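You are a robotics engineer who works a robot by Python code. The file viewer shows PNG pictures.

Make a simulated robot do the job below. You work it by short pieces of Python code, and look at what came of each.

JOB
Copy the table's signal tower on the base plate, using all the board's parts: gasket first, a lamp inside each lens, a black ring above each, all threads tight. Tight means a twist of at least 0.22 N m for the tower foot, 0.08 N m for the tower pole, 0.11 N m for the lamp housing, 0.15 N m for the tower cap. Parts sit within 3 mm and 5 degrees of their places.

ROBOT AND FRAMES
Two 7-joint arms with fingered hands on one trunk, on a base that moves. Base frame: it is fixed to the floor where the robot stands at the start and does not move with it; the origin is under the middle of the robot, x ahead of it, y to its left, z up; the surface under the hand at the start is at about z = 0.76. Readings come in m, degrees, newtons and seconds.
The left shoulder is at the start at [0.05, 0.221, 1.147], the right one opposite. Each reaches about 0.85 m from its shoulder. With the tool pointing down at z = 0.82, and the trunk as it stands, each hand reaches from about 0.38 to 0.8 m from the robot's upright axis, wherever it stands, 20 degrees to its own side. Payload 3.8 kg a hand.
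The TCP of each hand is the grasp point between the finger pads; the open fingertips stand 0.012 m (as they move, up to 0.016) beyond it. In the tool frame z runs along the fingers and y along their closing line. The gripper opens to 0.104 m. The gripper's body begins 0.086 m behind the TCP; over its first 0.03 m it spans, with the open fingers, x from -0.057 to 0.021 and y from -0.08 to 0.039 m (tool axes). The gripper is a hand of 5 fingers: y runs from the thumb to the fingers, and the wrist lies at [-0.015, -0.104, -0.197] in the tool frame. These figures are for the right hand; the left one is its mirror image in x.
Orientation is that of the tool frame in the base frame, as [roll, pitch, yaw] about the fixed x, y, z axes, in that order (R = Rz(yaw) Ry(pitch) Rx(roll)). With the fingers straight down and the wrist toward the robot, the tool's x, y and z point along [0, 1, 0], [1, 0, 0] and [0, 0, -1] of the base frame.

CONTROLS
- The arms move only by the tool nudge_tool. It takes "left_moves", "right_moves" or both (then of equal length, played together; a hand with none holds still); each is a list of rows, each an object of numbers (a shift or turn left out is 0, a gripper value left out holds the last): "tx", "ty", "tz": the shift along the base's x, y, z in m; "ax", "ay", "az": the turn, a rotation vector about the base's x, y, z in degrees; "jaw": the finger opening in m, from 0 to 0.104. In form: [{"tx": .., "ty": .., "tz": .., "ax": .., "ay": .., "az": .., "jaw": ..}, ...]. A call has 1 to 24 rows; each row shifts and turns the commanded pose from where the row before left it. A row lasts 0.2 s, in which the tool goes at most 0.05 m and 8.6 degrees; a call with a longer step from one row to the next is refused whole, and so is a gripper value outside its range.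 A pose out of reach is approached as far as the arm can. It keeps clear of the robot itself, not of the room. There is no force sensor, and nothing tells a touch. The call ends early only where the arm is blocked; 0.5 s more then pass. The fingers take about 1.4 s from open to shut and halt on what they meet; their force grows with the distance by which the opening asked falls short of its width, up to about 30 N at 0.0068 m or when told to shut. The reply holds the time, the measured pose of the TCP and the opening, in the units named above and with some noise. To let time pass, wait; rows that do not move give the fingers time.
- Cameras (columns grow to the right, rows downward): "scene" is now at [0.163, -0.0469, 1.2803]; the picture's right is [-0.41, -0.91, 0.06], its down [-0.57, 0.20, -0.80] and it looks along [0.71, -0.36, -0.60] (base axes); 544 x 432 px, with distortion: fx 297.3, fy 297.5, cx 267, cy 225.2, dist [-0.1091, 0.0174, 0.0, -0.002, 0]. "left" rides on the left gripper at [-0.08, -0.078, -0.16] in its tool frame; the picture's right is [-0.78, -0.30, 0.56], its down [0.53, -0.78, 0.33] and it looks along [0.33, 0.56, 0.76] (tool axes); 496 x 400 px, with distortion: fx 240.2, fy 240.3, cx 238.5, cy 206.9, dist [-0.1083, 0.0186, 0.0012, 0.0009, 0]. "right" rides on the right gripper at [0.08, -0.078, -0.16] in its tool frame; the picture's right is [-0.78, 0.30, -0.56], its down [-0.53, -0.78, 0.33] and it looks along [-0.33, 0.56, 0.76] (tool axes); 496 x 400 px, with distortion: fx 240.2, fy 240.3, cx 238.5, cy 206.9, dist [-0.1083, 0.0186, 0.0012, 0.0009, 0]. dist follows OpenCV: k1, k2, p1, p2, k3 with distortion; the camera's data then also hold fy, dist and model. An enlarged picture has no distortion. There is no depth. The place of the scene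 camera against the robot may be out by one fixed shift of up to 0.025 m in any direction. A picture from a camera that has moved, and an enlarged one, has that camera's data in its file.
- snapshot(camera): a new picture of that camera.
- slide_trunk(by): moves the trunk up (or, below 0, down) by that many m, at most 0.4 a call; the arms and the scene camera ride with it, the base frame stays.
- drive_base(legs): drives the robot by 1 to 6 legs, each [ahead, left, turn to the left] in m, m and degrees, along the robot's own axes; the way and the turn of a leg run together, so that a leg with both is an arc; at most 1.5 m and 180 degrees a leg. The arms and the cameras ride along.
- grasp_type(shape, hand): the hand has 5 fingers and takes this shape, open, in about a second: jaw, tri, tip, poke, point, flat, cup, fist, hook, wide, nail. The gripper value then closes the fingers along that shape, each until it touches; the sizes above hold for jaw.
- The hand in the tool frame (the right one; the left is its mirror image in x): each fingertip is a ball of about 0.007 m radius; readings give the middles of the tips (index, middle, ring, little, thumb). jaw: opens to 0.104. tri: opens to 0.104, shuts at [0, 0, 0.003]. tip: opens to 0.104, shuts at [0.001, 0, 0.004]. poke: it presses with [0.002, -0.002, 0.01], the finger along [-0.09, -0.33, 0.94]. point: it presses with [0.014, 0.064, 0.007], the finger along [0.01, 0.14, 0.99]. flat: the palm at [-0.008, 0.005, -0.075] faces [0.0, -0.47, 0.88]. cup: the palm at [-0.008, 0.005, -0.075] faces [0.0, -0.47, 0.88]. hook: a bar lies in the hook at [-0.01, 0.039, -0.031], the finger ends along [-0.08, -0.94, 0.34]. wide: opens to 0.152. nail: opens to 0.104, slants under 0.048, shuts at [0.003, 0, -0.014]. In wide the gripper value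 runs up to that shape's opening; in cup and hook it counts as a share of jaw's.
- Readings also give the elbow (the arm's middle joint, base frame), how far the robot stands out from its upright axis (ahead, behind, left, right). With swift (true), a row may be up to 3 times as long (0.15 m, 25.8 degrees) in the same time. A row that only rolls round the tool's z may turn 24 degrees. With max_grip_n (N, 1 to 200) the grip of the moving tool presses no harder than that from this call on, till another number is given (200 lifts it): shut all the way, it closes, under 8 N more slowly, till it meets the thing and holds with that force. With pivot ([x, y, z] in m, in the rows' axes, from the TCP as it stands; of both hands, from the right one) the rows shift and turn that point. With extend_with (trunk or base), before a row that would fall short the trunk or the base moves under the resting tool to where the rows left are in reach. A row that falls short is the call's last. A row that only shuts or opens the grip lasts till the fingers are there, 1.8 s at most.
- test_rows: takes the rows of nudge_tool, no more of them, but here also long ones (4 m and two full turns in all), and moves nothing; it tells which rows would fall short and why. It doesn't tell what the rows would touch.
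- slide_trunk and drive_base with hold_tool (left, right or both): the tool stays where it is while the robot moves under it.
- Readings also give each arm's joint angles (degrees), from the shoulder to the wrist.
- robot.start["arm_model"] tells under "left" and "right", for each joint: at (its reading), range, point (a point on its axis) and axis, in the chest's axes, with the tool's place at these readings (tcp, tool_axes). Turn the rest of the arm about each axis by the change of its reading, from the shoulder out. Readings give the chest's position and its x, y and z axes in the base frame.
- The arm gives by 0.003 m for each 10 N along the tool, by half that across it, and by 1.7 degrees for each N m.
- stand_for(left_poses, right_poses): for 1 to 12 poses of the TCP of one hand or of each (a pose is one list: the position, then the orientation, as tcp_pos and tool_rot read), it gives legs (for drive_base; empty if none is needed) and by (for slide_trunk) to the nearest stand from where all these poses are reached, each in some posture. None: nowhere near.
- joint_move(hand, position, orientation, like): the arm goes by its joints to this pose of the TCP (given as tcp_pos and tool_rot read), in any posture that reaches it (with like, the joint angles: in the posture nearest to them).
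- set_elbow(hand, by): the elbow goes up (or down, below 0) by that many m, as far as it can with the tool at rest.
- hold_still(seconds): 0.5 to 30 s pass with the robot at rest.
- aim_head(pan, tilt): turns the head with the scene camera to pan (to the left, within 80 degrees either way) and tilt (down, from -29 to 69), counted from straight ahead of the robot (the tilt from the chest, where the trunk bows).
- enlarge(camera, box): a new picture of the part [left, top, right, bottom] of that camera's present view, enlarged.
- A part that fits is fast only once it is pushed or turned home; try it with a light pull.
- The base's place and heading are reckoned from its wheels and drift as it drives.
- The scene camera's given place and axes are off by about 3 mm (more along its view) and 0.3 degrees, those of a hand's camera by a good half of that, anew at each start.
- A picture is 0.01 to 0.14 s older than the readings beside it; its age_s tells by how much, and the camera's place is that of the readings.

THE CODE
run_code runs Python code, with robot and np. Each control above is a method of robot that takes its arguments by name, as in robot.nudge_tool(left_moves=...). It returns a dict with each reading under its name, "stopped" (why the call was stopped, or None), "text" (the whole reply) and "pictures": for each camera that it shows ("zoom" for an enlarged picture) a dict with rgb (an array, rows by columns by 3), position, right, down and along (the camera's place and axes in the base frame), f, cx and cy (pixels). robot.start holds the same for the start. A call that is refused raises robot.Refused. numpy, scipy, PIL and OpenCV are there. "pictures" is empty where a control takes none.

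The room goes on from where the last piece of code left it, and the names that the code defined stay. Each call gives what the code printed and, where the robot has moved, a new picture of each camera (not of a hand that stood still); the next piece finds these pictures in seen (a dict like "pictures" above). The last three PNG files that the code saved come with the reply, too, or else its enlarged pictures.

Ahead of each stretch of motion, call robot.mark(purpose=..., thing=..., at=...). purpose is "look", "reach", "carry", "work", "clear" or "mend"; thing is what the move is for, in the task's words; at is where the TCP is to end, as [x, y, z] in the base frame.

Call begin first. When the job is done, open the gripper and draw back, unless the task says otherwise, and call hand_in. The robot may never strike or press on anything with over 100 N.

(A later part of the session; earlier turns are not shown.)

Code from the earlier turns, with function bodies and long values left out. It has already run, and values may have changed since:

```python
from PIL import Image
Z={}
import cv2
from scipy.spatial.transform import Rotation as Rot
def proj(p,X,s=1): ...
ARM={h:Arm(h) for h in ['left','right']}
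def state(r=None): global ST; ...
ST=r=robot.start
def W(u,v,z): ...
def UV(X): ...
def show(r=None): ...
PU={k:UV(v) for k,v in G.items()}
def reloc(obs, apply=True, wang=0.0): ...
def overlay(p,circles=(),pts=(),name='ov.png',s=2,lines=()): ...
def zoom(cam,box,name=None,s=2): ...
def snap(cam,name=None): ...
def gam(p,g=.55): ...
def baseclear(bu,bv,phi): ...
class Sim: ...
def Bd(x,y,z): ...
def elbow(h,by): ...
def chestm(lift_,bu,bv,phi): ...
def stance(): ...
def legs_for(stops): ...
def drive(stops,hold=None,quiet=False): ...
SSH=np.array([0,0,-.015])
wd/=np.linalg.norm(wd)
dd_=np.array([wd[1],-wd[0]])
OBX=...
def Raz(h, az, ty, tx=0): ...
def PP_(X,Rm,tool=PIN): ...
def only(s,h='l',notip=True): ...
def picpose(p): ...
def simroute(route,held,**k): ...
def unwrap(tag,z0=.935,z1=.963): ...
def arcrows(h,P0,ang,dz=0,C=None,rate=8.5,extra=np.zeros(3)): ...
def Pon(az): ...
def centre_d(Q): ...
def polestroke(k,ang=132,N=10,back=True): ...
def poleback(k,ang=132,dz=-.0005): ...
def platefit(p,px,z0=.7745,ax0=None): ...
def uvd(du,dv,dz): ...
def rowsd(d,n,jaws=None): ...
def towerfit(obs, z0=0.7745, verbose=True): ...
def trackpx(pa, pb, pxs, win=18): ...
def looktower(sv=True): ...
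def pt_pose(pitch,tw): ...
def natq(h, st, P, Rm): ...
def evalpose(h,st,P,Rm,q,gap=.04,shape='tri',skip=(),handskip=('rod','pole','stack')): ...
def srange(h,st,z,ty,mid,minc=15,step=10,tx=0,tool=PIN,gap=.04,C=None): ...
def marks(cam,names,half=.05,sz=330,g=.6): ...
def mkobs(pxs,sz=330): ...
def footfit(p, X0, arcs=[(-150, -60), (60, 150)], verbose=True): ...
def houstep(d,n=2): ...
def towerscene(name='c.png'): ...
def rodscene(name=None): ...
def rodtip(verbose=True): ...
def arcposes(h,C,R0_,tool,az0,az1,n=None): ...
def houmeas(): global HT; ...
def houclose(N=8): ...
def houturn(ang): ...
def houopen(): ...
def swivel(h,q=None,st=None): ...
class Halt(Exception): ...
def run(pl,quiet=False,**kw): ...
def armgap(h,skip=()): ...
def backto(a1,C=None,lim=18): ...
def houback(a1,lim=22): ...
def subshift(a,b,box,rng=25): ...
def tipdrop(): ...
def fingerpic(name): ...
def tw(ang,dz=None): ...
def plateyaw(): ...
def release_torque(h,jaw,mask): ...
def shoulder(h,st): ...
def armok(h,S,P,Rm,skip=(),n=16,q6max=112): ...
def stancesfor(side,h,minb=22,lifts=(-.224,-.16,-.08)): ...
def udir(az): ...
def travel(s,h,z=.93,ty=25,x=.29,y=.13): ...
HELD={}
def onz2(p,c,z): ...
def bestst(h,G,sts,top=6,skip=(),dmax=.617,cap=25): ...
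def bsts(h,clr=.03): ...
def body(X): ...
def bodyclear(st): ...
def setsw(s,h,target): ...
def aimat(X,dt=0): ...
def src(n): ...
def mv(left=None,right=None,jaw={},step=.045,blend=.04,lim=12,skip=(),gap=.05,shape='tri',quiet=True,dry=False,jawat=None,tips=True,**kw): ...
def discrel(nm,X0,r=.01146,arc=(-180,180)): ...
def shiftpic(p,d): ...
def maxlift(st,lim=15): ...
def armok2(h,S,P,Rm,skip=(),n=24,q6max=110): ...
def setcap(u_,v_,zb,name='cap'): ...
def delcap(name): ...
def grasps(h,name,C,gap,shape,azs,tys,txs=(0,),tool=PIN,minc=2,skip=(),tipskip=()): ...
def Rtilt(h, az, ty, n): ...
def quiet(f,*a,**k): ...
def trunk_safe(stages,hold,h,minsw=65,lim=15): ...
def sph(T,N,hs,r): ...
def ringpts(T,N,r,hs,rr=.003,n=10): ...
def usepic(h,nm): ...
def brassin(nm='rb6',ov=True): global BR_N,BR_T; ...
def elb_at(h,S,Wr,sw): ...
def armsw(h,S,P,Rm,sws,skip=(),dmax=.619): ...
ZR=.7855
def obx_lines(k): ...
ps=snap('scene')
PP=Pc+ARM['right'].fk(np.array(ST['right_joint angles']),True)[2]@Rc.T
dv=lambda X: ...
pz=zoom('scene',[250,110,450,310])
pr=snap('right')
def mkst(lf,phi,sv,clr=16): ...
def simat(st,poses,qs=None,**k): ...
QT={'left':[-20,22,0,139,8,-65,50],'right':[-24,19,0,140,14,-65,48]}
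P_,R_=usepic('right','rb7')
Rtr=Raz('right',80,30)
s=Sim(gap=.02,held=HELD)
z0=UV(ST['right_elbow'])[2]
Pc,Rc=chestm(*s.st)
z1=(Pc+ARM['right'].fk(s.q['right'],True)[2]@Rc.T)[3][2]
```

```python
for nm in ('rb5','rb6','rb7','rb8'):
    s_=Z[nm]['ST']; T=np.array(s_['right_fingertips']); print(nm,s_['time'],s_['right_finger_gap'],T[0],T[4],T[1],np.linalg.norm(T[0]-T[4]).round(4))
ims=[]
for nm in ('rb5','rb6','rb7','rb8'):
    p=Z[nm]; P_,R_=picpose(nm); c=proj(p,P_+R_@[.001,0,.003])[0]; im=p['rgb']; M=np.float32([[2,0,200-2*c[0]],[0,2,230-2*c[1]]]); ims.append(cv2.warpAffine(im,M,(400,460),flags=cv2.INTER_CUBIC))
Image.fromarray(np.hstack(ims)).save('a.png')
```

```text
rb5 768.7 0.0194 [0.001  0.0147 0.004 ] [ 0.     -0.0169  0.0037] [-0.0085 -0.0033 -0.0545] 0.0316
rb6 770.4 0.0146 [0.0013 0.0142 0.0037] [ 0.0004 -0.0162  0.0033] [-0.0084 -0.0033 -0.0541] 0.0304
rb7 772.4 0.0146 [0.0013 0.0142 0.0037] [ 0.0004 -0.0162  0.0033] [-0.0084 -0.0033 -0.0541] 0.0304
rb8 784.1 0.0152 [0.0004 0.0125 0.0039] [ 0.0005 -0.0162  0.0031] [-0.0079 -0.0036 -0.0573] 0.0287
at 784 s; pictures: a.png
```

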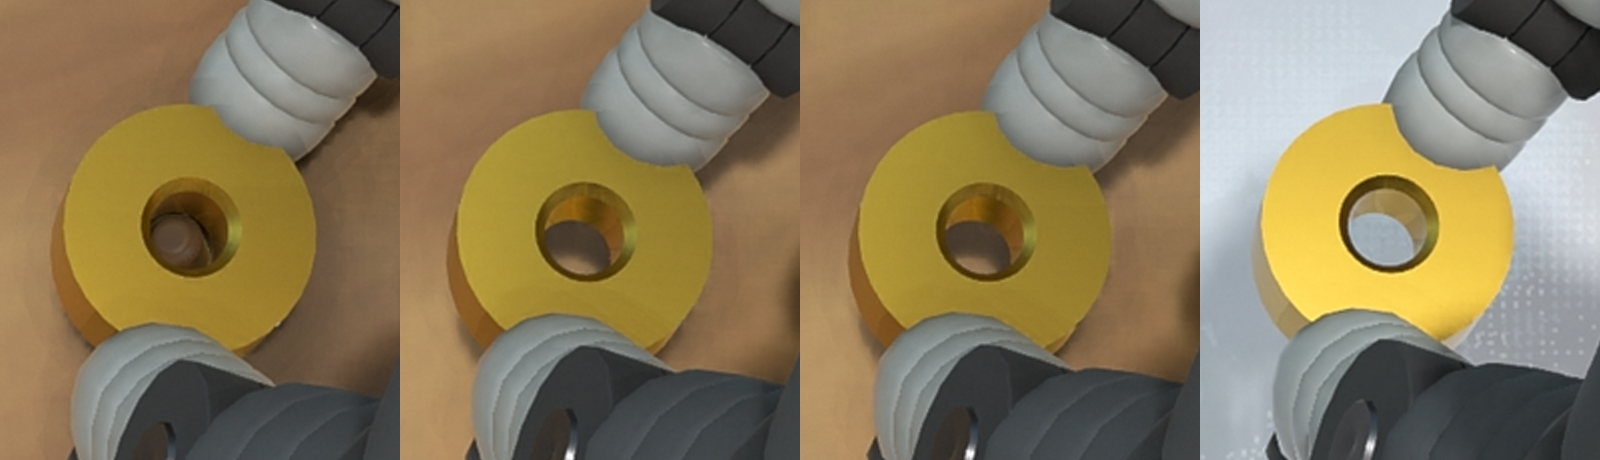

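```python
robot.mark(purpose='carry',thing='brass disc',at=Bd(.37,-.17,.92).tolist())
s=Sim()
r=mv(left=[(s.B(.38,.19,.89),Raz('left',s.st[3]+180+20,30))],right=[(s.B(.37,-.17,.91),Raz('right',s.st[3]+180-20,25))],shape='tip',gap=.03,step=.04)
print(r['right_finger_gap'],r['right_fingertips']); brassin('rb9');
```

```text
rows 15 clear [(100.3, 'hood', 'r', 'palm'), (101.0, 'dash', 'r', 'palm'), (112.4, 'panel', 'r', 'elbow')] err 0.0002 
   left [0.4474 1.1583 0.8904] q [-24.6, 26.7, -3.0, 135.5, 10.5, -59.0, 60.3] swivel (30.6, 0.273) [(345.7, 'turn', 'wr'), (400.5, 'table', 'wr')]
   right [0.6915 0.8924 0.9115] q [-22.6, 12.7, -3.3, 139.7, 6.2, -69.4, 44.3] swivel (12.9, 0.278) [(159.7, 'panel', 'elbow'), (199.4, 'table', 'elbow')]
0.0154 [[0.001, 0.0142, 0.0039], [-0.0082, -0.0031, -0.0544], [-0.0246, -0.0055, -0.0631], [-0.0369, -0.0071, -0.0679], [0.0005, -0.0162, 0.0031]]
disc centre in tool [ 1.6 -0.7  4.7] axis [ 0.391 -0.043 -0.919] tips over mid-plane [-0.2  1.7]
at 788 s; pictures: scene, right, left, ov.png
```

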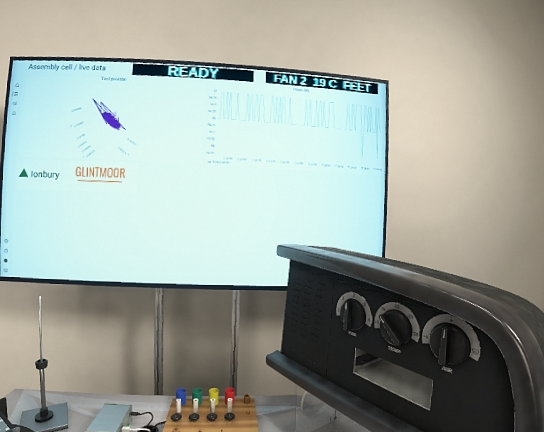

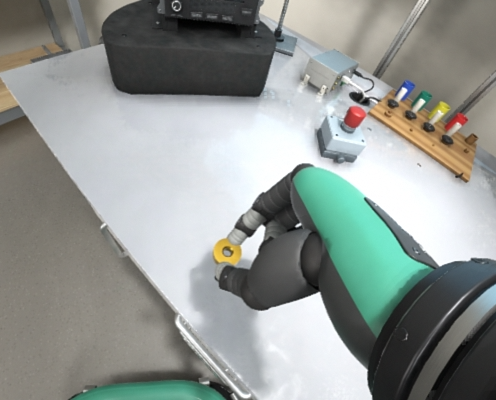

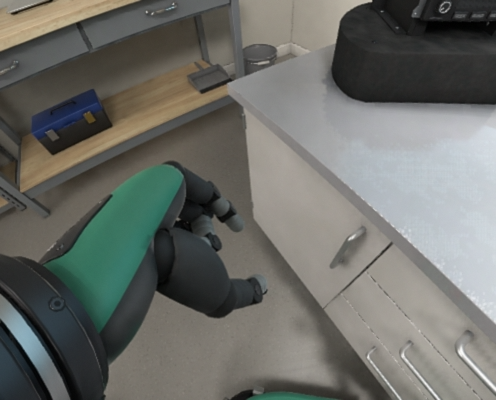

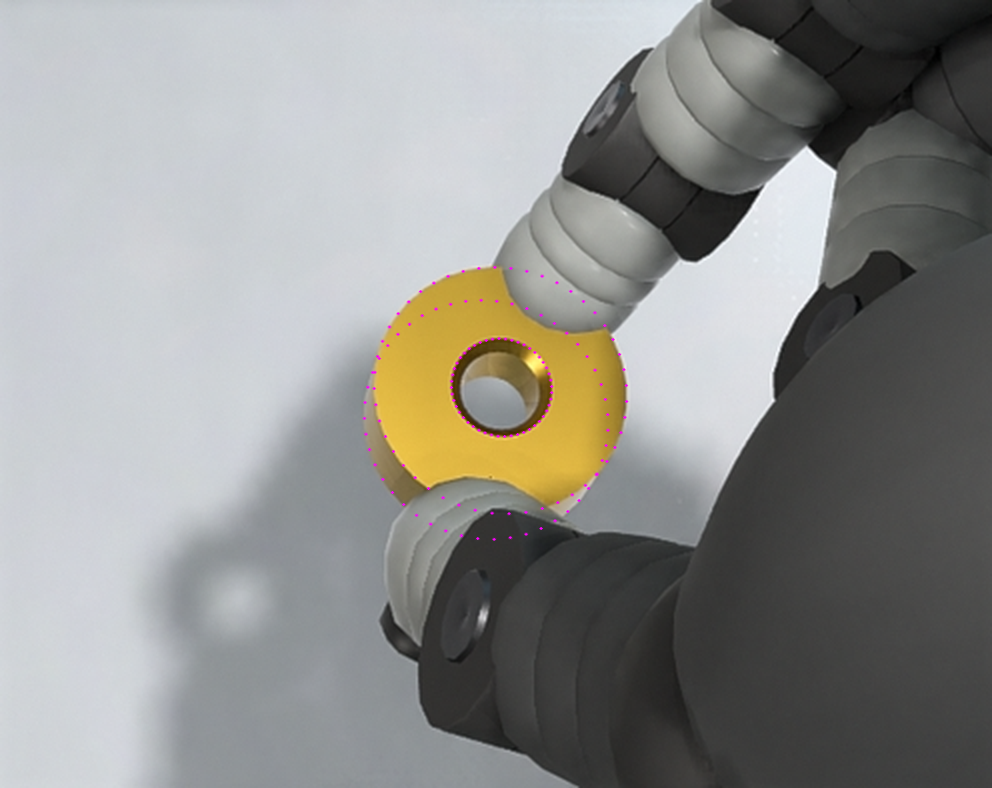

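```python
route=[(1.0,1.40,-128),(1.50,1.48,-116),(1.88,1.25,-100),(1.93,.80,-92)]
m=simroute(route,HELD); print(legs_for(route))
robot.mark(purpose='reach',thing='black rings and lamp at the far end of the board',at=W(1.75,.4,.89).tolist())
if m>20: drive(route)
aimat(W(1.45,.1,.8))
print(ST['right_finger_gap']); brassin('rb9',ov=False);
marks('scene',['fcorner','ring4','lamp4'],half=.12)
```

```text
(1.0, 1.4, -128) [(39.7, 'cab', '', 'base'), (129.8, 'panel', 'r', 'little'), (135.7, 'table', 'r', 'tip')]
(1.5, 1.48, -116) [(91.2, 'panel', 'r', 'tip'), (110.7, 'stick', 'r', 'middle'), (124.3, 'hood', 'r', 'palm')]
(1.88, 1.25, -100) [(90.1, 'audio2', 'r', 'elbow'), (115.5, 'table', 'l', 'tip'), (119.7, 'panel', 'l', 'middle')]
(1.93, 0.8, -92) [(50.8, 'dash', 'l', 'palm'), (84.5, 'cab', '', 'base'), (87.8, 'audio2', 'r', 'elbow')]
[[-0.1976, -0.0053, -11.29], [-0.3334, -0.3823, -12.0], [0.1016, -0.4339, -16.0], [0.4427, -0.0968, -8.0]]
stance [  0.1     1.929   0.79  -92.286] t 798.3 None
pan 33 tilt 37
0.0145
disc centre in tool [ 1.7 -0.7  4.8] axis [ 0.392 -0.032 -0.919] tips over mid-plane [0.1 1.6]
at 800 s; pictures: scene, right, left, a.png
```

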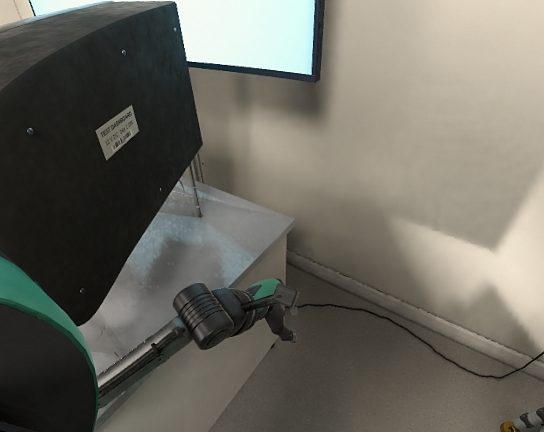

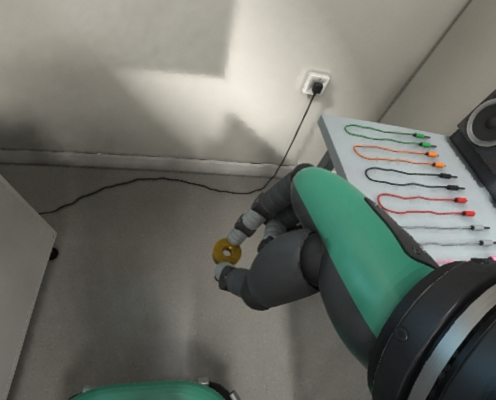

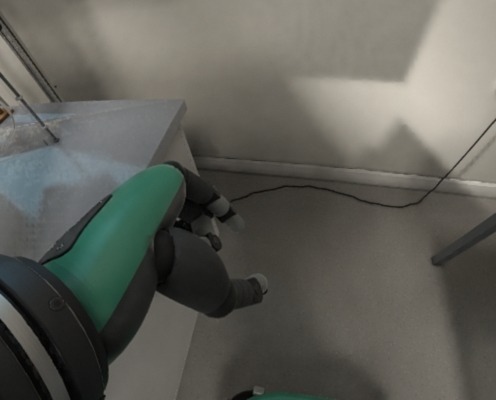

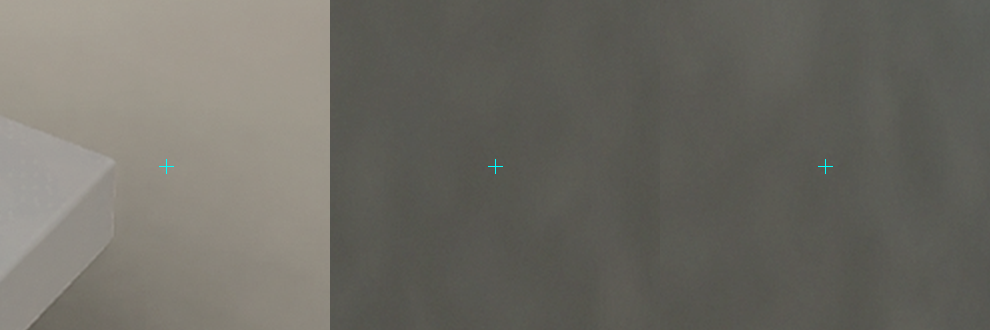

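```python
reloc(mkobs([(115,160)]),wang=1000)
stC=mkst(-.224,-130,.08); print(stC)
s=Sim(held=HELD,gap=.03); 
route=[(1.89,.30,-96),(1.885,.09,-130)]
m=simroute(route,HELD)
```

```text
base uv [1.9285 0.7896] -> [1.9416 0.7841] dang 0.0 res mm [0.]
(-0.224, 1.844, 0.055, -130)
(1.89, 0.3, -96) [(-14.4, 'dash', 'l', 'elbow'), (55.6, 'acrR', 'l', 'elbow'), (59.1, 'audio', 'r', 'elbow')]
(1.885, 0.09, -130) [(56.0, 'wall', 'r', 'palm'), (57.8, 'cab', '', 'base'), (76.9, 'screen', 'l', 'cam')]
at 800 s; pictures: none, as the robot has not moved
```

```python
s=Sim(held=HELD,gap=.03); z0=UV(ST['left_elbow'])[2]; setsw(s,'left',8); Pc,Rc=chestm(*s.st); z1=(Pc+ARM['left'].fk(s.q['left'],True)[2]@Rc.T)[3][2]; print(z0,z1,swivel('left')); s.rep(3)
elbow('left',float(z1-z0)); print(swivel('left'))
route=[(1.935,.48,-92),(1.90,.22,-108),(1.885,.085,-130)]
m=simroute(route,HELD)
if m>30: drive(route)
aimat(W(1.0,.1,.8))
marks('scene',['fcorner','ring4','lamp4','ring1','rodtip','tcorner'],half=.07)
```

```text
1.0064 0.9811946129156135 (30.6, 0.273)
  err 0.0000 [(40.2, 'self', 'l', '', ''), (48.0, 'self', 'r', '', ''), (74.5, 'dash', 'l', 'fore', '')]
   left [-25.   6.   3. 136.  11. -62.  39.] el uv [1.69 0.88 0.98] body [-0.08  0.25]
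   right [-22.  13.  -4. 140.   6. -70.  44.] el uv [2.23 0.84 0.98] body [-0.07 -0.28]
left [-24.9, 13.4, 1.0, 135.4, 10.9, -61.1, 46.4] [1.6511 0.8771 0.989 ] None
(16.8, 0.273)
(1.935, 0.48, -92) [(56.3, 'audio', 'r', 'elbow'), (56.4, 'dash', 'l', 'elbow'), (132.0, 'acrR', 'l', 'elbow')]
(1.9, 0.22, -108) [(59.3, 'audio', 'r', 'elbow'), (73.9, 'cab', '', 'base'), (112.1, 'dash', 'l', 'elbow')]
(1.885, 0.085, -130) [(50.8, 'wall', 'r', 'palm'), (57.8, 'cab', '', 'base'), (75.6, 'screen', 'l', 'cam')]
stance [   0.1      1.886    0.078 -128.186] t 807.5 None
pan 54 tilt 36
at 809 s; pictures: scene, right, left, a.png
```

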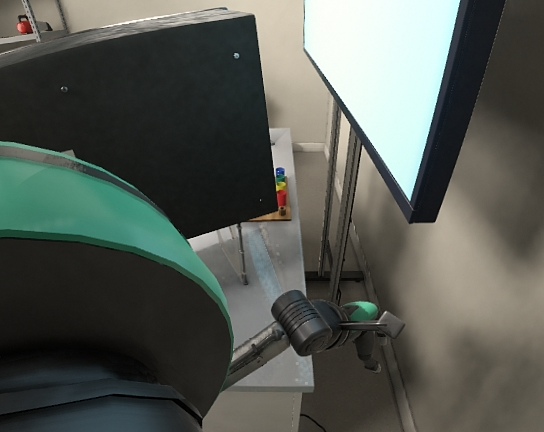

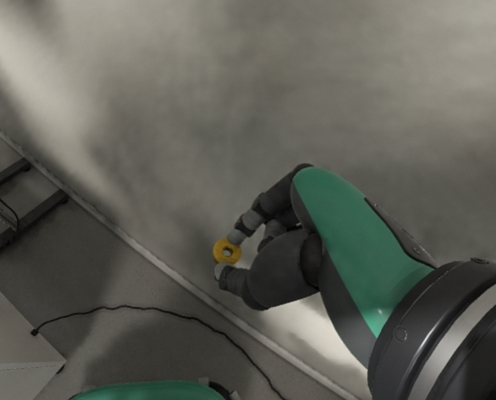

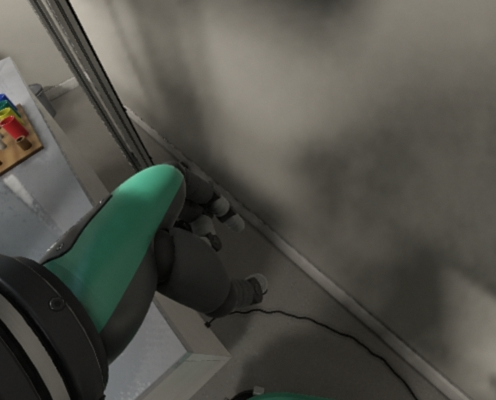

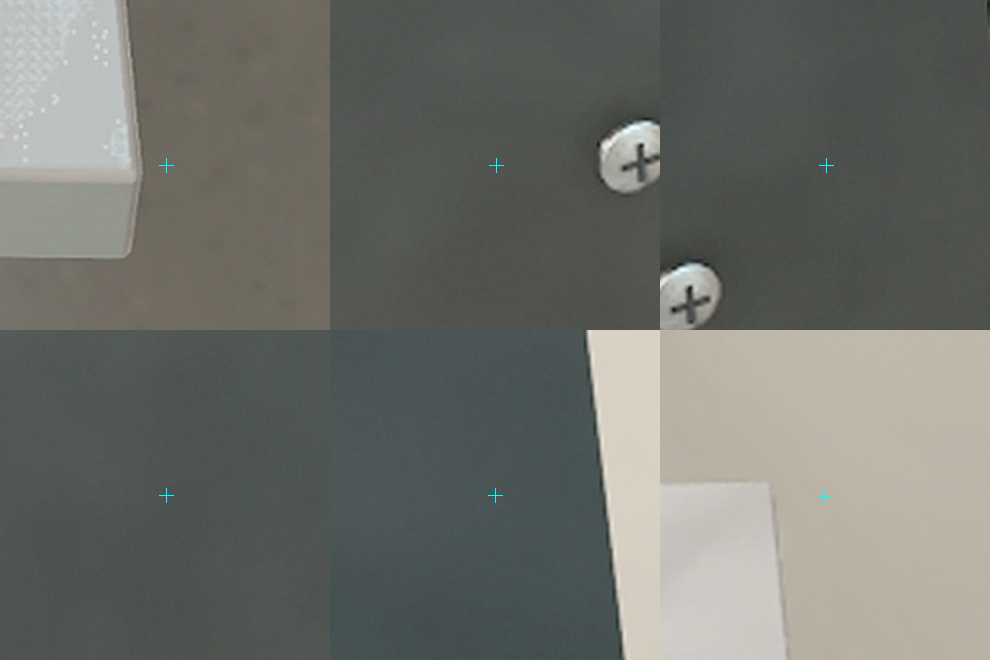

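```python
reloc(mkobs([(137,175),(770,484)])); print(np.round(stance(),3))
def simC(rp,lf1=.04,show_=True):
    s=Sim(held=HELD,gap=.045,shape='tip'); ph=stC[3]
    s.arms('a',left=[(W(1.38,-.19,.87),Raz('left',50,35)),(W(1.2,-.15,.87),Raz('left',10,40))],right=[(s.B(*rp[:3]),Raz('right',s.st[3]+180+rp[3],25))]); s.rep(4)
    s.drive('d',*stC[1:]); s.rep(4)
    s.trunk('t',lf1,hold=('left',)); s.arms('b',left=[(W(1.04,-.08,.87),Raz('left',-22,42))]); print(swivel('left',s.q['left'],s.st)); s.rep(4)
    setsw(s,'left',-75); print(swivel('left',s.q['left'],s.st)); s.rep(4)
    s.trunk('t2',-.1,hold=('left',)); print(swivel('left',s.q['left'],s.st)); s.rep(4)
    s.arms('c',left=[(W(.95,.0,.865),Raz('left',-25,44))]); print(swivel('left',s.q['left'],s.st)); s.rep(4)
    s.trunk('t3',-.224,hold=('left',)); print(swivel('left',s.q['left'],s.st)); s.rep(5)
    return s
s=simC((.30,-.12,.70,-20))
```

```text
base uv [1.8859 0.0785] -> [1.8852 0.0768] dang 0.42 res mm [1.3 3.7]
[   0.1      1.885    0.077 -127.761]
  err 0.0001 [(-14.7, 'self', 'r', '', 'a'), (0.0, 'self', 'l', '', 'a'), (45.4, 'wall', 'r', 'palm', 'a'), (56.7, 'cab', '', 'base', 'a')]
   left [ 22.   1.  10.  80. -41. -63. 105.] el uv [1.61 0.1  0.99] body [0.15 0.23]
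   right [-34.   3. -11. 109. -12. -29.  48.] el uv [2.15 0.04 1.  ] body [-0.13 -0.23]
  err 0.0000 [(-14.7, 'self', 'r', '', 'd'), (16.8, 'cab', '', 'base', 'd'), (21.1, 'self', 'l', '', 'd'), (79.4, 'screen', 'l', 'cam', 'd')]
   left [ 22.   1.  10.  80. -41. -63. 105.] el uv [1.57 0.09 0.99] body [0.15 0.23]
   right [-34.   3. -11. 109. -12. -29.  48.] el uv [2.11 0.01 1.  ] body [-0.13 -0.23]
(-5.8, 0.121)
  err 0.0000 [(-14.6, 'self', 'r', '', 't'), (16.8, 'cab', '', 'base', 't'), (21.5, 'self', 'l', '', 't'), (79.4, 'screen', 'l', 'cam', 't')]
   left [ 47.   7.  16.  57. -55. -77. 126.] el uv [1.48 0.03 0.99] body [0.25 0.26]
   right [-34.   3. -11. 111. -12. -28.  48.] el uv [2.1  0.   0.95] body [-0.13 -0.23]
(-73.4, 0.121)
  err 0.0000 [(-14.1, 'self', 'r', '', 'b'), (16.8, 'cab', '', 'base', 'b'), (26.2, 'screen', 'l', 'elbow', 'b'), (105.8, 'wall', 'r', 'palm', 'b')]
   left [  71.  -15.   78.   57. -115.  -48.  123.] el uv [ 1.52 -0.07  1.07] body [0.3  0.17]
   right [-34.   3. -11. 111. -12. -28.  48.] el uv [2.1  0.   0.95] body [-0.13 -0.23]
(-56.9, 0.189)
  err 0.0002 [(-13.9, 'self', 'r', '', 't2'), (16.8, 'cab', '', 'base', 't2'), (37.2, 'screen', 'l', 'elbow', 't2'), (92.0, 'screen', '', 'head', 't2')]
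   left [ 79. -23.  56.  86. -91. -63.  92.] el uv [ 1.52 -0.13  0.92] body [0.35 0.13]
   right [-35.   3. -10. 119. -15. -24.  49.] el uv [ 2.1  -0.    0.83] body [-0.12 -0.23]
(-54.7, 0.153)
  err 0.0000 [(-11.5, 'self', 'r', '', 'c'), (16.8, 'cab', '', 'base', 'c'), (58.9, 'polesock', 'l', 'tip', 'c'), (78.0, 'st2', 'l', 'tip', 'c')]
   left [ 83.  -4.  61.  70. -88. -58.  95.] el uv [ 1.44 -0.08  0.93] body [0.37 0.23]
   right [-35.   3. -10. 119. -15. -24.  49.] el uv [ 2.1  -0.    0.83] body [-0.12 -0.23]
(-54.6, 0.182)
  err 0.0002 [(-11.9, 'self', 'r', '', 't3'), (16.8, 'cab', '', 'base', 't3'), (35.3, 'table', 'l', 'shoulder', 't3'), (49.1, 'screen', '', 'head', 't3'), (58.9, 'polesock', 'l', 'tip', 't3')]
   left [109.  -4.  53.  83. -86. -70.  74.] el uv [ 1.39 -0.14  0.82] body [0.44 0.22]
   right [-36.   2. -11. 128. -20. -19.  51.] el uv [ 2.09 -0.01  0.73] body [-0.1  -0.23]
at 809 s; pictures: none, as the robot has not moved
```

```python
def PG(u_,v_,z_,az,ty,h='left'): return PP_(W(u_,v_,z_),Raz(h,az,ty))
def up(pr,dz,du=0,dv=0): return (pr[0]+uvd(du,dv,dz),pr[1])
for rp in ((.27,-.22,.70,0),(.22,-.28,.70,20),(.25,-.24,.68,10)):
    s=Sim(held=HELD,gap=.045,shape='tip')
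    s.arms('a',left=[(W(1.38,-.19,.87),Raz('left',50,35)),(W(1.2,-.15,.87),Raz('left',10,40))],right=[(s.B(*rp[:3]),Raz('right',s.st[3]+180+rp[3],25))]); s.drive('d',*stC[1:]); s.trunk('t',-.224,hold=('left',)); s.worst={k:v for k,v in s.worst.items() if k[1]=='r'}; s.rep(3)
s=Sim(held=HELD,gap=.045,shape='tip'); rp=(.25,-.24,.68,10)
s.arms('a',left=[(W(1.38,-.19,.87),Raz('left',50,35)),(W(1.12,-.13,.87),Raz('left',-5,40))],right=[(s.B(*rp[:3]),Raz('right',s.st[3]+180+rp[3],25))]); s.drive('d',*stC[1:]); only(s).rep(4)
s.trunk('t',-.07,hold=('left',)); print(swivel('left',s.q['left'],s.st)); only(s).rep(4)
s.arms('b',left=[(W(.96,-.01,.865),Raz('left',-25,44))]); print(swivel('left',s.q['left'],s.st)); only(s).rep(4)
setsw(s,'left',-85); print(swivel('left',s.q['left'],s.st)); only(s).rep(4)
s.trunk('t3',-.224,hold=('left',)); print(swivel('left',s.q['left'],s.st)); only(s).rep(4)
a4=PG(.8515,.1665,ZR,-27,43); p4=PG(.8495,.067,.8255,-35,43); a3=PG(.7915,.1665,ZR,-18,45); p3=PG(.8495,.067,.8325,-35,45); l4=PG(.8505,.1178,.809,-5,58)
for tag,wp,skp in (('r4',[PG(.89,.11,.845,-35,43),up(a4,.025,.01,0),a4],('st1','st2')),('p4',[up(a4,.03,.01),PG(.87,.12,.85,-35,43),up(p4,.02),p4],('st1','st2','ring4')),('r3',[up(p4,.025),PG(.81,.13,.85,-22,45),up(a3,.03),a3],('st2','ring4')),('p3',[up(a3,.035),PG(.82,.13,.855,-25,45),up(p3,.02),p3],('st2','ring4','ring3')),('l4',[up(p3,.025),PG(.875,.11,.855,-20,55),up(l4,.02),l4],('ring4','ring3'))):
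    s.skip=skp; s.gap=.045 if tag!='l4' else .026; s.arms(tag,blend=.02,left=wp); print(tag,swivel('left',s.q['left'],s.st)); s.worst={k:v for k,v in s.worst.items() if k[1]=='l' and k[0]!='self'}; s.rep(6)
```

```text
err 0.0002 [(0.0, 'self', 'r', '', 't'), (44.4, 'wall', 'r', 'palm', 'a'), (108.3, 'audio', 'r', 'elbow', 'a')]
   left [  79.    0.   11.  122.  -46. -115.   56.] el uv [ 1.42 -0.1   0.7 ] body [0.39 0.23]
   right [-44.   1.  -1. 129. -42. -15.  89.] el uv [2.1  0.   0.76] body [-0.12 -0.23]
  err 0.0002 [(0.1, 'self', 'r', '', 't'), (45.3, 'wall', 'r', 'ring', 'a'), (108.7, 'audio', 'r', 'elbow', 'a')]
   left [  79.    0.   11.  122.  -46. -115.   56.] el uv [ 1.42 -0.1   0.7 ] body [0.39 0.23]
   right [-50.  -2.   3. 128. -68. -21. 130.] el uv [2.09 0.02 0.8 ] body [-0.13 -0.21]
  err 0.0002 [(0.0, 'self', 'r', '', 't'), (45.1, 'wall', 'r', 'ring', 'a'), (111.5, 'audio', 'r', 'elbow', 'a')]
   left [  79.    0.   11.  122.  -46. -115.   56.] el uv [ 1.42 -0.1   0.7 ] body [0.39 0.23]
   right [-44.   1.  -2. 124. -65. -20. 119.] el uv [2.1  0.   0.76] body [-0.12 -0.23]
  err 0.0001 [(0.0, 'self', 'l', '', 'a'), (16.8, 'cab', '', 'base', 'd'), (64.0, 'screen', 'l', 'cam', 'a'), (117.2, 'dash', 'l', 'palm', 'a')]
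   left [ 39.   5.  14.  54. -51. -64. 121.] el uv [1.51 0.05 1.04] body [0.22 0.25]
   right [-44.   1.  -2. 109. -40. -28.  93.] el uv [2.12 0.04 1.03] body [-0.17 -0.23]
(-5.7, 0.2)
  err 0.0002 [(16.5, 'table', 'l', 'elbow', 't'), (16.8, 'cab', '', 'base', 't'), (79.3, 'screen', 'l', 'cam', 't'), (85.3, 'self', 'l', '', 't')]
   left [ 49.   4.  15.  91. -45. -87.  94.] el uv [1.48 0.01 0.84] body [0.27 0.25]
   right [-43.   1.  -2. 115. -48. -24. 102.] el uv [2.11 0.03 0.88] body [-0.15 -0.23]
(-5.5, 0.143)
  err 0.0000 [(16.8, 'cab', '', 'base', 'b'), (19.6, 'table', 'l', 'elbow', 'b'), (61.0, 'dash', 'l', 'fore', 'b'), (80.4, 'screen', 'l', 'cam', 'b')]
   left [ 60.  16.  22.  66. -51. -80. 110.] el uv [1.41 0.03 0.89] body [0.3  0.31]
   right [-43.   1.  -2. 115. -48. -24. 102.] el uv [2.11 0.03 0.88] body [-0.15 -0.23]
(-83.6, 0.143)
  err 0.0000 [(16.8, 'cab', '', 'base', 'b'), (62.2, 'dash', 'l', 'fore', 'b'), (65.4, 'table', 'l', 'elbow', 'b'), (81.5, 'screen', 'l', 'elbow', 'b')]
   left [  94.   -9.   87.   66. -118.  -43.  106.] el uv [ 1.45 -0.09  1.02] body [0.37 0.2 ]
   right [-43.   1.  -2. 115. -48. -24. 102.] el uv [2.11 0.03 0.88] body [-0.15 -0.23]
(-87.6, 0.186)
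  err 0.0000 [(16.8, 'cab', '', 'base', 't3'), (35.3, 'table', 'l', 'shoulder', 't3'), (49.5, 'screen', '', 'head', 't3'), (83.1, 'self', 'l', '', 't3')]
   left [ 130.  -16.   80.   85. -115.  -50.   79.] el uv [ 1.43 -0.17  0.92] body [0.44 0.17]
   right [-44.   1.  -2. 124. -65. -20. 119.] el uv [2.1  0.   0.76] body [-0.12 -0.23]
r4 (-94.9, 0.13)
  err 0.0000 [(-11.6, 'hood', 'l', 'wr', 'r4'), (3.1, 'dash', 'l', 'wr', 'r4'), (3.3, 'lamp4', 'l', 'tip', 'r4'), (3.3, 'ring4', 'l', 'tip', 'r4'), (4.7, 'board', 'l', 'tip', 'r4'), (21.4, 'red', 'l', 'tip', 'r4')]
   left [ 129.   18.   89.   61. -110.  -39.   73.] el uv [ 1.31 -0.05  0.9 ] body [0.42 0.34]
   right [-44.   1.  -2. 124. -65. -20. 119.] el uv [2.1  0.   0.76] body [-0.12 -0.23]
p4 (-81.2, 0.089)
  err 0.0000 [(-15.8, 'hood', 'l', 'wr', 'p4'), (-1.2, 'dash', 'l', 'wr', 'p4'), (3.7, 'red', 'l', 'tip', 'p4'), (5.4, 'lamp4', 'l', 'tip', 'p4'), (16.8, 'lpeg4', 'l', 'tip', 'p4'), (21.1, 'polesock', 'l', 'little', 'p4')]
   left [ 126.   15.   77.   44. -120.  -59.  101.] el uv [ 1.32 -0.06  0.9 ] body [0.43 0.33]
   right [-44.   1.  -2. 124. -65. -20. 119.] el uv [2.1  0.   0.76] body [-0.12 -0.23]
r3 (-94.5, 0.06)
  err 0.0001 [(-12.4, 'hood', 'l', 'wr', 'r3'), (-0.2, 'dash', 'l', 'fore', 'r3'), (1.2, 'lamp4', 'l', 'thumb', 'r3'), (3.3, 'lamp3', 'l', 'tip', 'r3'), (3.3, 'ring3', 'l', 'tip', 'r3'), (4.7, 'board', 'l', 'tip', 'r3')]
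   left [ 128.   35.   89.   33. -111.  -39.   77.] el uv [1.29 0.04 0.9 ] body [0.37 0.41]
   right [-44.   1.  -2. 124. -65. -20. 119.] el uv [2.1  0.   0.76] body [-0.12 -0.23]
p3 (-80.5, 0.093)
  err 0.0001 [(-14.7, 'hood', 'l', 'wr', 'p3'), (-1.1, 'dash', 'l', 'fore', 'p3'), (3.4, 'st1', 'l', 'tip', 'p3'), (5.2, 'lamp3', 'l', 'tip', 'p3'), (6.5, 'red', 'l', 'tip', 'p3'), (11.8, 'lamp4', 'l', 'thumb', 'p3')]
   left [ 126.   14.   76.   46. -120.  -58.  103.] el uv [ 1.32 -0.07  0.9 ] body [0.43 0.32]
   right [-44.   1.  -2. 124. -65. -20. 119.] el uv [2.1  0.   0.76] body [-0.12 -0.23]
l4 (-119.5, 0.17)
  err 0.0001 [(-9.8, 'hood', 'l', 'wr', 'l4'), (-5.4, 'dash', 'l', 'fore', 'l4'), (3.8, 'lamp4', 'l', 'tip', 'l4'), (4.4, 'st2', 'l', 'tip', 'l4'), (7.3, 'st1', 'l', 'tip', 'l4'), (7.6, 'red', 'l', 'tip', 'l4')]
   left [143.  13. 105.  77. -62. -21.   9.] el uv [ 1.34 -0.06  0.97] body [0.41 0.32]
   right [-44.   1.  -2. 124. -65. -20. 119.] el uv [2.1  0.   0.76] body [-0.12 -0.23]
at 809 s; pictures: none, as the robot has not moved
```

```python
Z['sd0']=snap('scene')
robot.mark(purpose='reach',thing='black ring (far one)',at=W(.96,-.01,.865).tolist())
s=Sim(); rp=(.27,-.22,.70,0)
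r=mv(left=[(W(1.38,-.19,.87),Raz('left',50,35)),(W(1.12,-.12,.87),Raz('left',-5,40))],right=[(s.B(*rp[:3]),Raz('right',s.st[3]+180+rp[3],25))],shape='tip',gap=.045,jaw={'left':.046})
Z['ld0']=snap('left')
m=simroute([(1.846,.057,-130)],HELD)
if m>14: drive([(1.846,.057,-130)])
Z['sd1']=snap('scene'); Z['ld1']=snap('left'); print(ST['right_finger_gap']); brassin('rb9',ov=False)
marks('scene',['fcorner','tcorner'],half=.07)
```

```text
rows 13 clear [(44.2, 'wall', 'r', 'palm'), (64.0, 'screen', 'l', 'cam'), (108.4, 'audio', 'r', 'elbow')] err 0.0001 
   left [ 1.1214 -0.1189  0.8682] q [36.0, 11.7, 2.4, 57.4, -39.5, -68.9, 124.4] swivel (9.3, 0.122) [(101.4, 'screen', 'wr'), (157.9, 'dash', 'wr')]
   right [ 1.8931 -0.2734  0.6978] q [-41.7, 12.3, -6.8, 112.1, -31.4, -30.9, 88.6] swivel (15.1, 0.239) [(80.0, 'audio', 'elbow'), (204.7, 'wall', 'wr')]
(1.846, 0.057, -130) [(18.8, 'cab', '', 'base'), (77.9, 'wall', 'r', 'index'), (82.7, 'screen', 'l', 'cam')]
stance [   0.1      1.846    0.055 -130.261] t 814.1 None
0.0145
disc centre in tool [ 1.7 -0.5  4.8] axis [ 0.392 -0.039 -0.919] tips over mid-plane [-0.   1.7]
at 814 s; pictures: scene, right, left, a.png
```

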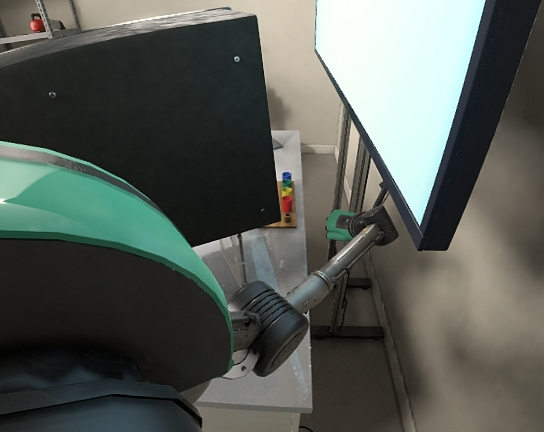

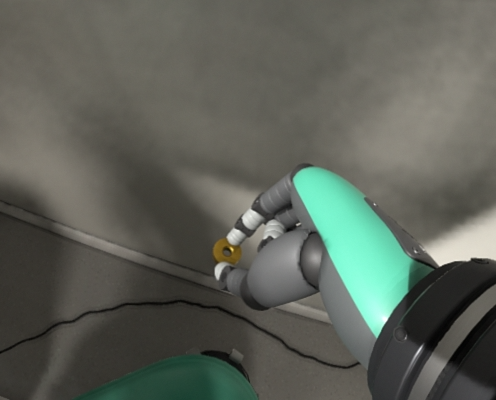

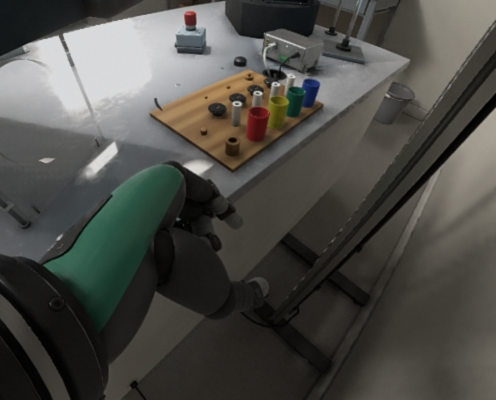

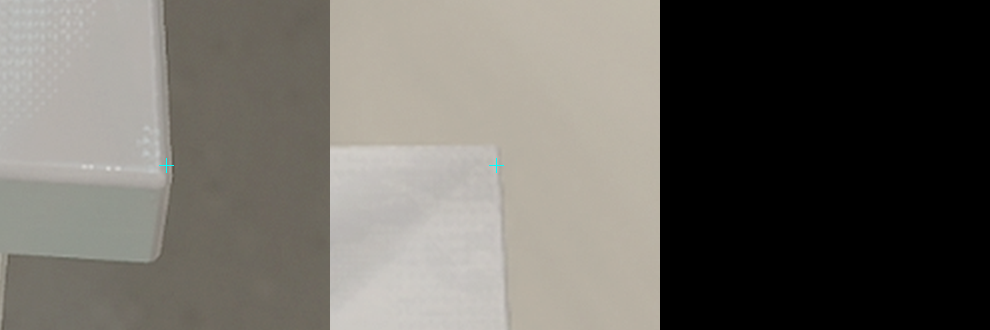

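```python
overlay(gam('ld0'),lines=obx_lines('hood')+obx_lines('acrL'),name='ov.png'); overlay(gam('ld1'),lines=obx_lines('hood')+obx_lines('acrL'),name='ov2.png')
marks('left',['ring4','lamp4','ring1','estop','tcorner','cap'],half=.06)
```

```text
at 814 s; pictures: ov.png, ov2.png, a.png
```

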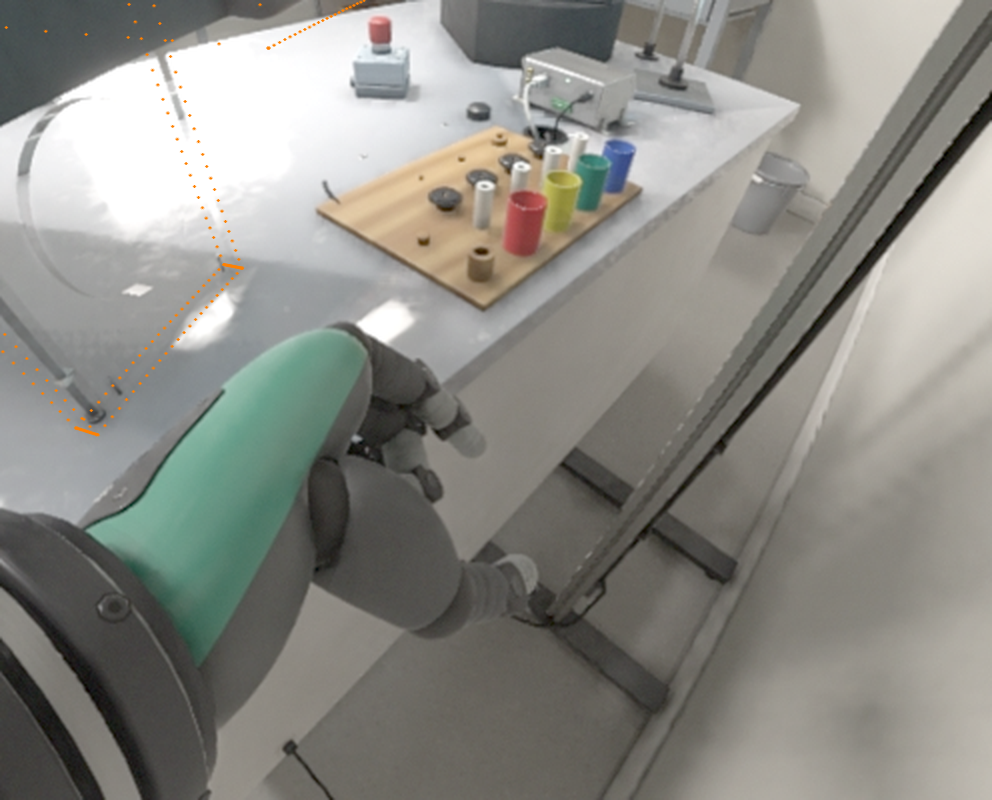

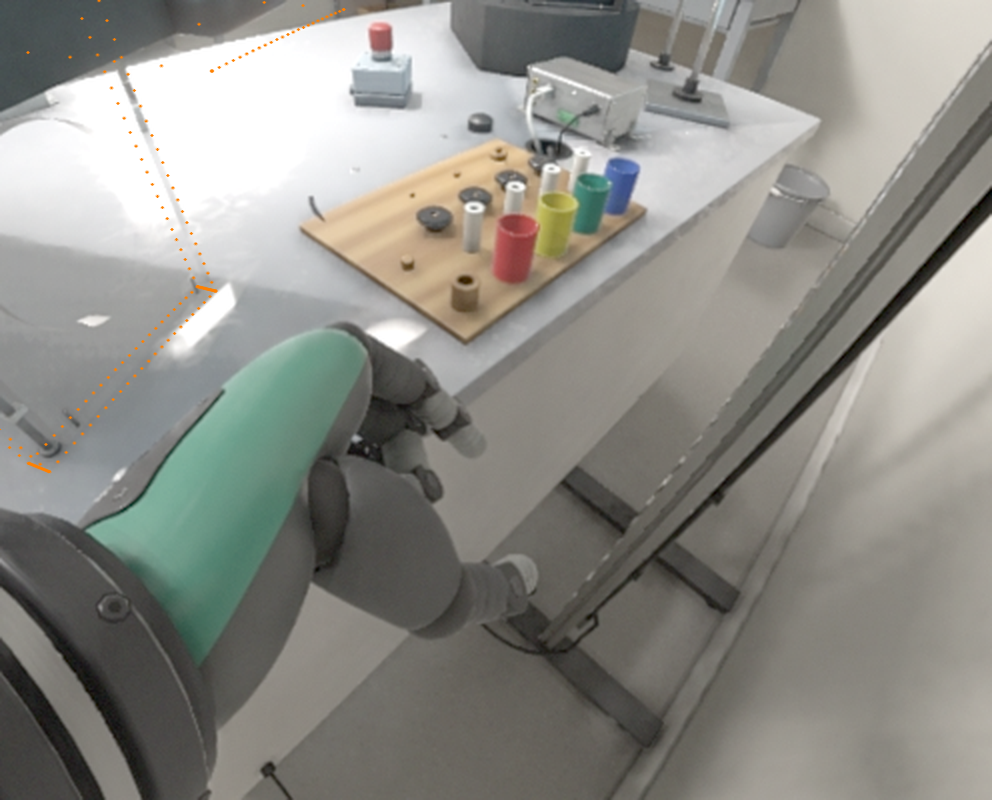

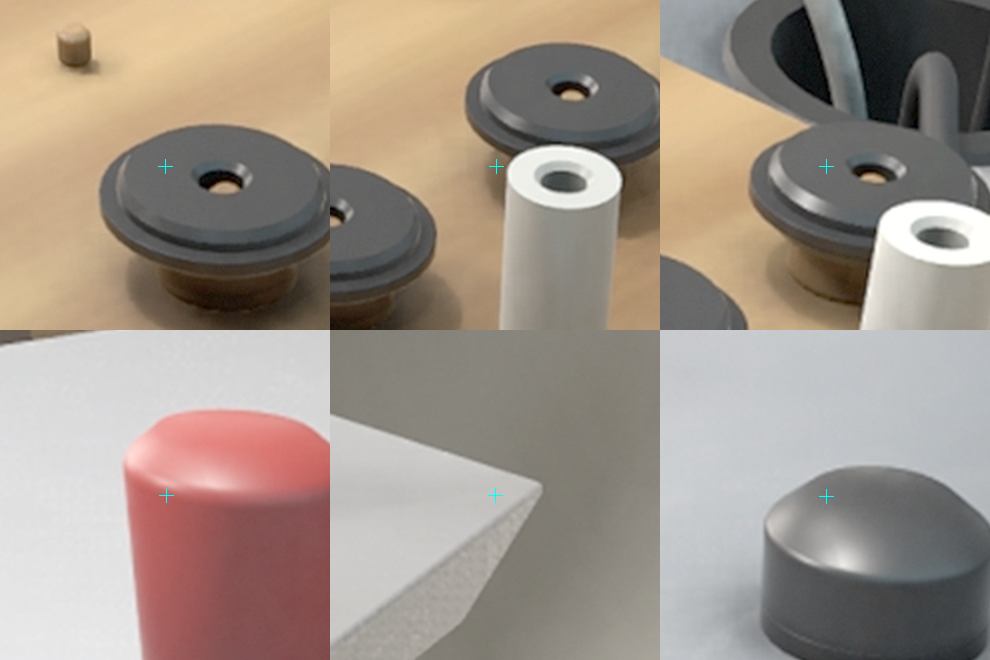

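```python
PU['lamp4']=np.array([.8505,.1175,.8168]); PU['ring4']=np.array([.8515,.166,.7885])
reloc(mkobs([(222,177),(564,175),(872,169),(543,486),(877,488)])); print(np.round(stance(),3),baseclear(*stance()[1:]),SSH)
r=mv(left=[(W(1.03,-.09,.868),Raz('left',-15,42))],shape='tip',gap=.046)
trunk_safe([-.07],'left','left',minsw=0,lim=15)
r=mv(left=[(W(.96,-.01,.865),Raz('left',-25,44))],shape='tip',gap=.046)
print(swivel('left'))
```

```text
base uv [1.8457 0.0551] -> [1.851  0.0634] dang 0.06 res mm [0.6 2.2 2.  2.9 2.1]
[   0.1      1.851    0.063 -130.203] (23.9, 'cab', 'base') [ 0.     0.    -0.015]
rows 2 clear [(69.1, 'screen', 'l', 'elbow'), (112.6, 'table', 'l', 'little'), (113.2, 'dash', 'l', 'fore')] err 0.0002 
   left [ 1.0288 -0.0876  0.8669] q [55.2, 13.9, 0.3, 23.9, -46.6, -61.4, 140.7] swivel (9.0, 0.035) [(70.1, 'screen', 'elbow'), (113.7, 'dash', 'fore')]
lift -0.070 None swivel (8.1, 0.171) [(39.8, 'table', 'elbow'), (111.8, 'screen', 'wr')] [52.9, 15.9, 6.6, 77.7, -38.4, -89.9, 109.6] sim [(39.6, 'table', 'l', 'elbow'), (82.6, 'wall', 'r', 'index')]
rows 4 clear [(43.6, 'table', 'l', 'elbow'), (48.5, 'dash', 'l', 'fore'), (65.9, 'polesock', 'l', 'tip')] err 0.0000 
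   left [ 0.9603 -0.0083  0.8617] q [59.2, 22.5, 11.3, 61.7, -40.9, -83.5, 116.5] swivel (7.2, 0.133) [(49.8, 'dash', 'fore'), (71.3, 'table', 'elbow')]
(7.2, 0.133)
at 820 s; pictures: scene, right, left
```

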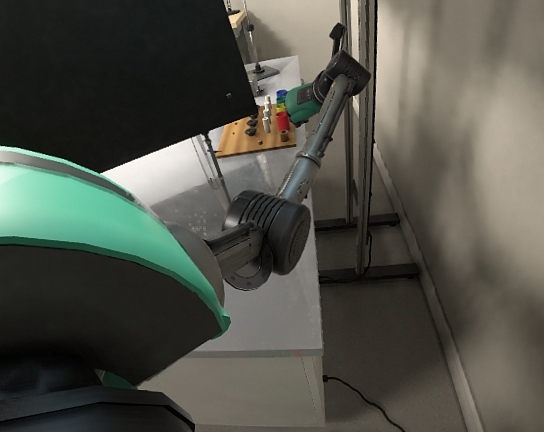

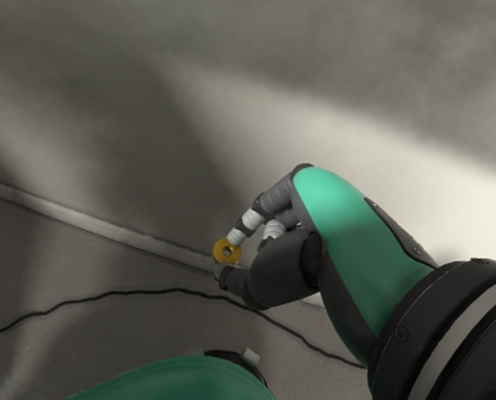

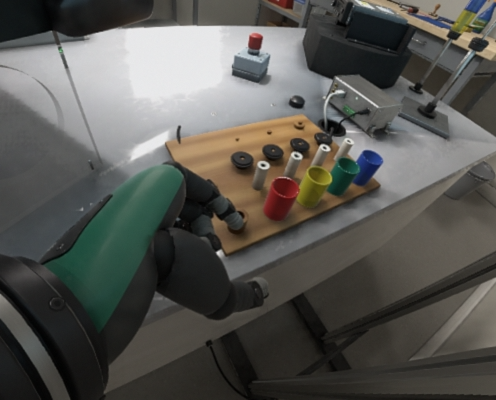

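```python
def qfor(h,P,Rm,sw,st=None,q0=None):
    s=Sim(held=HELD,gap=.046); 
    if st is not None: s.st=list(st)
    if q0 is not None: s.q[h]=np.array(q0,float)
    s.arms('x',**{h:[(P,Rm)]}); setsw(s,h,sw); return s.q[h]
def jsim(h,q1,gap=.046,shape='tip',skip=()):
    s=Sim(held=HELD,gap=gap,shape=shape,skip=skip); q0=s.q[h].copy(); P0=s.pose(h)[0]; out=[]
    for t in np.linspace(0,1,21): s.q[h]=q0+(q1-q0)*t; s.check(); out.append(UV(s.pose(h)[0]))
    print(np.array(out)[::4].round(3).tolist()); only(s,h[0],notip=False).rep(5); return s
Pj,Rj=W(.955,-.005,.868),Raz('left',-25,44)
for sw in (-30,-50,-80):
    q1=qfor('left',Pj,Rj,sw); print(sw,q1.round(0)); jsim('left',q1)
s=Sim(held=HELD,gap=.046); setsw(s,'left',85); only(s).rep(4)
```

```text
-30 [ 69.   6.  40.  61. -70. -69. 106.]
[[0.962, -0.009, 0.855], [0.957, -0.008, 0.867], [0.953, -0.006, 0.874], [0.952, -0.004, 0.876], [0.953, -0.003, 0.874], [0.955, -0.005, 0.868]]
  err 0.0000 [(24.1, 'cab', '', 'base', ''), (49.8, 'dash', 'l', 'fore', ''), (59.2, 'polesock', 'l', 'tip', ''), (71.3, 'table', 'l', 'elbow', ''), (74.0, 'board', 'l', 'tip', '')]
   left [ 69.   6.  40.  61. -70. -69. 106.] el uv [ 1.43 -0.01  0.92] body [0.33 0.27]
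   right [-42.  -8.   4. 118. -13. -19.  53.] el uv [2.08 0.06 0.88] body [-0.14 -0.18]
-50 [ 77.  -1.  57.  61. -87. -60. 104.]
[[0.962, -0.009, 0.855], [0.951, -0.003, 0.88], [0.945, 0.004, 0.892], [0.944, 0.008, 0.893], [0.947, 0.006, 0.884], [0.955, -0.005, 0.868]]
  err 0.0000 [(24.1, 'cab', '', 'base', ''), (49.7, 'dash', 'l', 'fore', ''), (59.2, 'polesock', 'l', 'tip', ''), (62.4, 'screen', 'l', 'cam', ''), (65.9, 'hood', 'l', 'palm', '')]
   left [ 77.  -1.  57.  61. -87. -60. 104.] el uv [ 1.44 -0.04  0.95] body [0.35 0.24]
   right [-42.  -8.   4. 118. -13. -19.  53.] el uv [2.08 0.06 0.88] body [-0.14 -0.18]
-80 [  92.   -6.   83.   61. -115.  -46.  107.]
[[0.962, -0.009, 0.855], [0.939, 0.018, 0.907], [0.931, 0.044, 0.927], [0.932, 0.055, 0.92], [0.94, 0.04, 0.897], [0.955, -0.005, 0.868]]
  err 0.0000 [(24.1, 'cab', '', 'base', ''), (27.0, 'hood', 'l', 'palm', ''), (39.2, 'dash', 'l', 'fore', ''), (48.0, 'screen', 'l', 'cam', ''), (59.2, 'polesock', 'l', 'tip', '')]
   left [  92.   -6.   83.   61. -115.  -46.  107.] el uv [ 1.45 -0.07  1.01] body [0.37 0.22]
   right [-42.  -8.   4. 118. -13. -19.  53.] el uv [2.08 0.06 0.88] body [-0.14 -0.18]
  err 0.0000 [(-2.8, 'dash', 'l', 'fore', ''), (24.1, 'cab', '', 'base', ''), (37.1, 'acrL', 'l', 'fore', ''), (71.7, 'table', 'l', 'elbow', '')]
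   left [ 85.  57. -73.  62.  25. -88. 151.] el uv [1.34 0.16 1.01] body [0.25 0.45]
   right [-42.  -8.   4. 118. -13. -19.  53.] el uv [2.08 0.06 0.88] body [-0.14 -0.18]
at 820 s; pictures: none, as the robot has not moved
```

```python
q1=qfor('left',Pj,Rj,-70); s=jsim('left',q1)
r=robot.joint_move(hand='left',position=Pj.tolist(),orientation=Rot.from_matrix(Rj).as_euler('xyz',degrees=True).tolist(),like=q1.tolist()); state(r); print(r['stopped'],r['time'],r['left_joint angles'],swivel('left'),UV(r['left_tcp_pos']))
assert swivel('left')[0]<-55
trunk_safe([-.15,-.224],'left','left',minsw=55,lim=15)
show(); brassin('rb9',ov=False); Z['sd2']=snap('scene'); Z['ld2']=snap('left')
overlay(gam('sd2'),lines=obx_lines('hood'),name='ov.png'); overlay(gam('ld2'),lines=obx_lines('hood'),name='ov2.png')
```

```text
[[0.962, -0.009, 0.855], [0.944, 0.008, 0.896], [0.936, 0.026, 0.914], [0.936, 0.034, 0.911], [0.942, 0.025, 0.893], [0.955, -0.005, 0.868]]
  err 0.0000 [(24.1, 'cab', '', 'base', ''), (43.8, 'hood', 'l', 'palm', ''), (45.8, 'dash', 'l', 'fore', ''), (50.3, 'screen', 'l', 'cam', ''), (59.2, 'polesock', 'l', 'tip', '')]
   left [  87.   -5.   73.   61. -105.  -51.  105.] el uv [ 1.45 -0.07  0.99] body [0.36 0.22]
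   right [-42.  -8.   4. 118. -13. -19.  53.] el uv [2.08 0.06 0.88] body [-0.14 -0.18]
None 821.2 [72.4, 2.2, 47.5, 60.7, -78.3, -65.0, 105.3] (-38.4, 0.131) [ 0.9561 -0.0059  0.8667]
Traceback (most recent call last):
  File "code368", line 3, in <module>
    assert swivel('left')[0]<-55
           ^^^^^^^^^^^^^^^^^^^^^
AssertionError
at 821 s; pictures: scene, left
```

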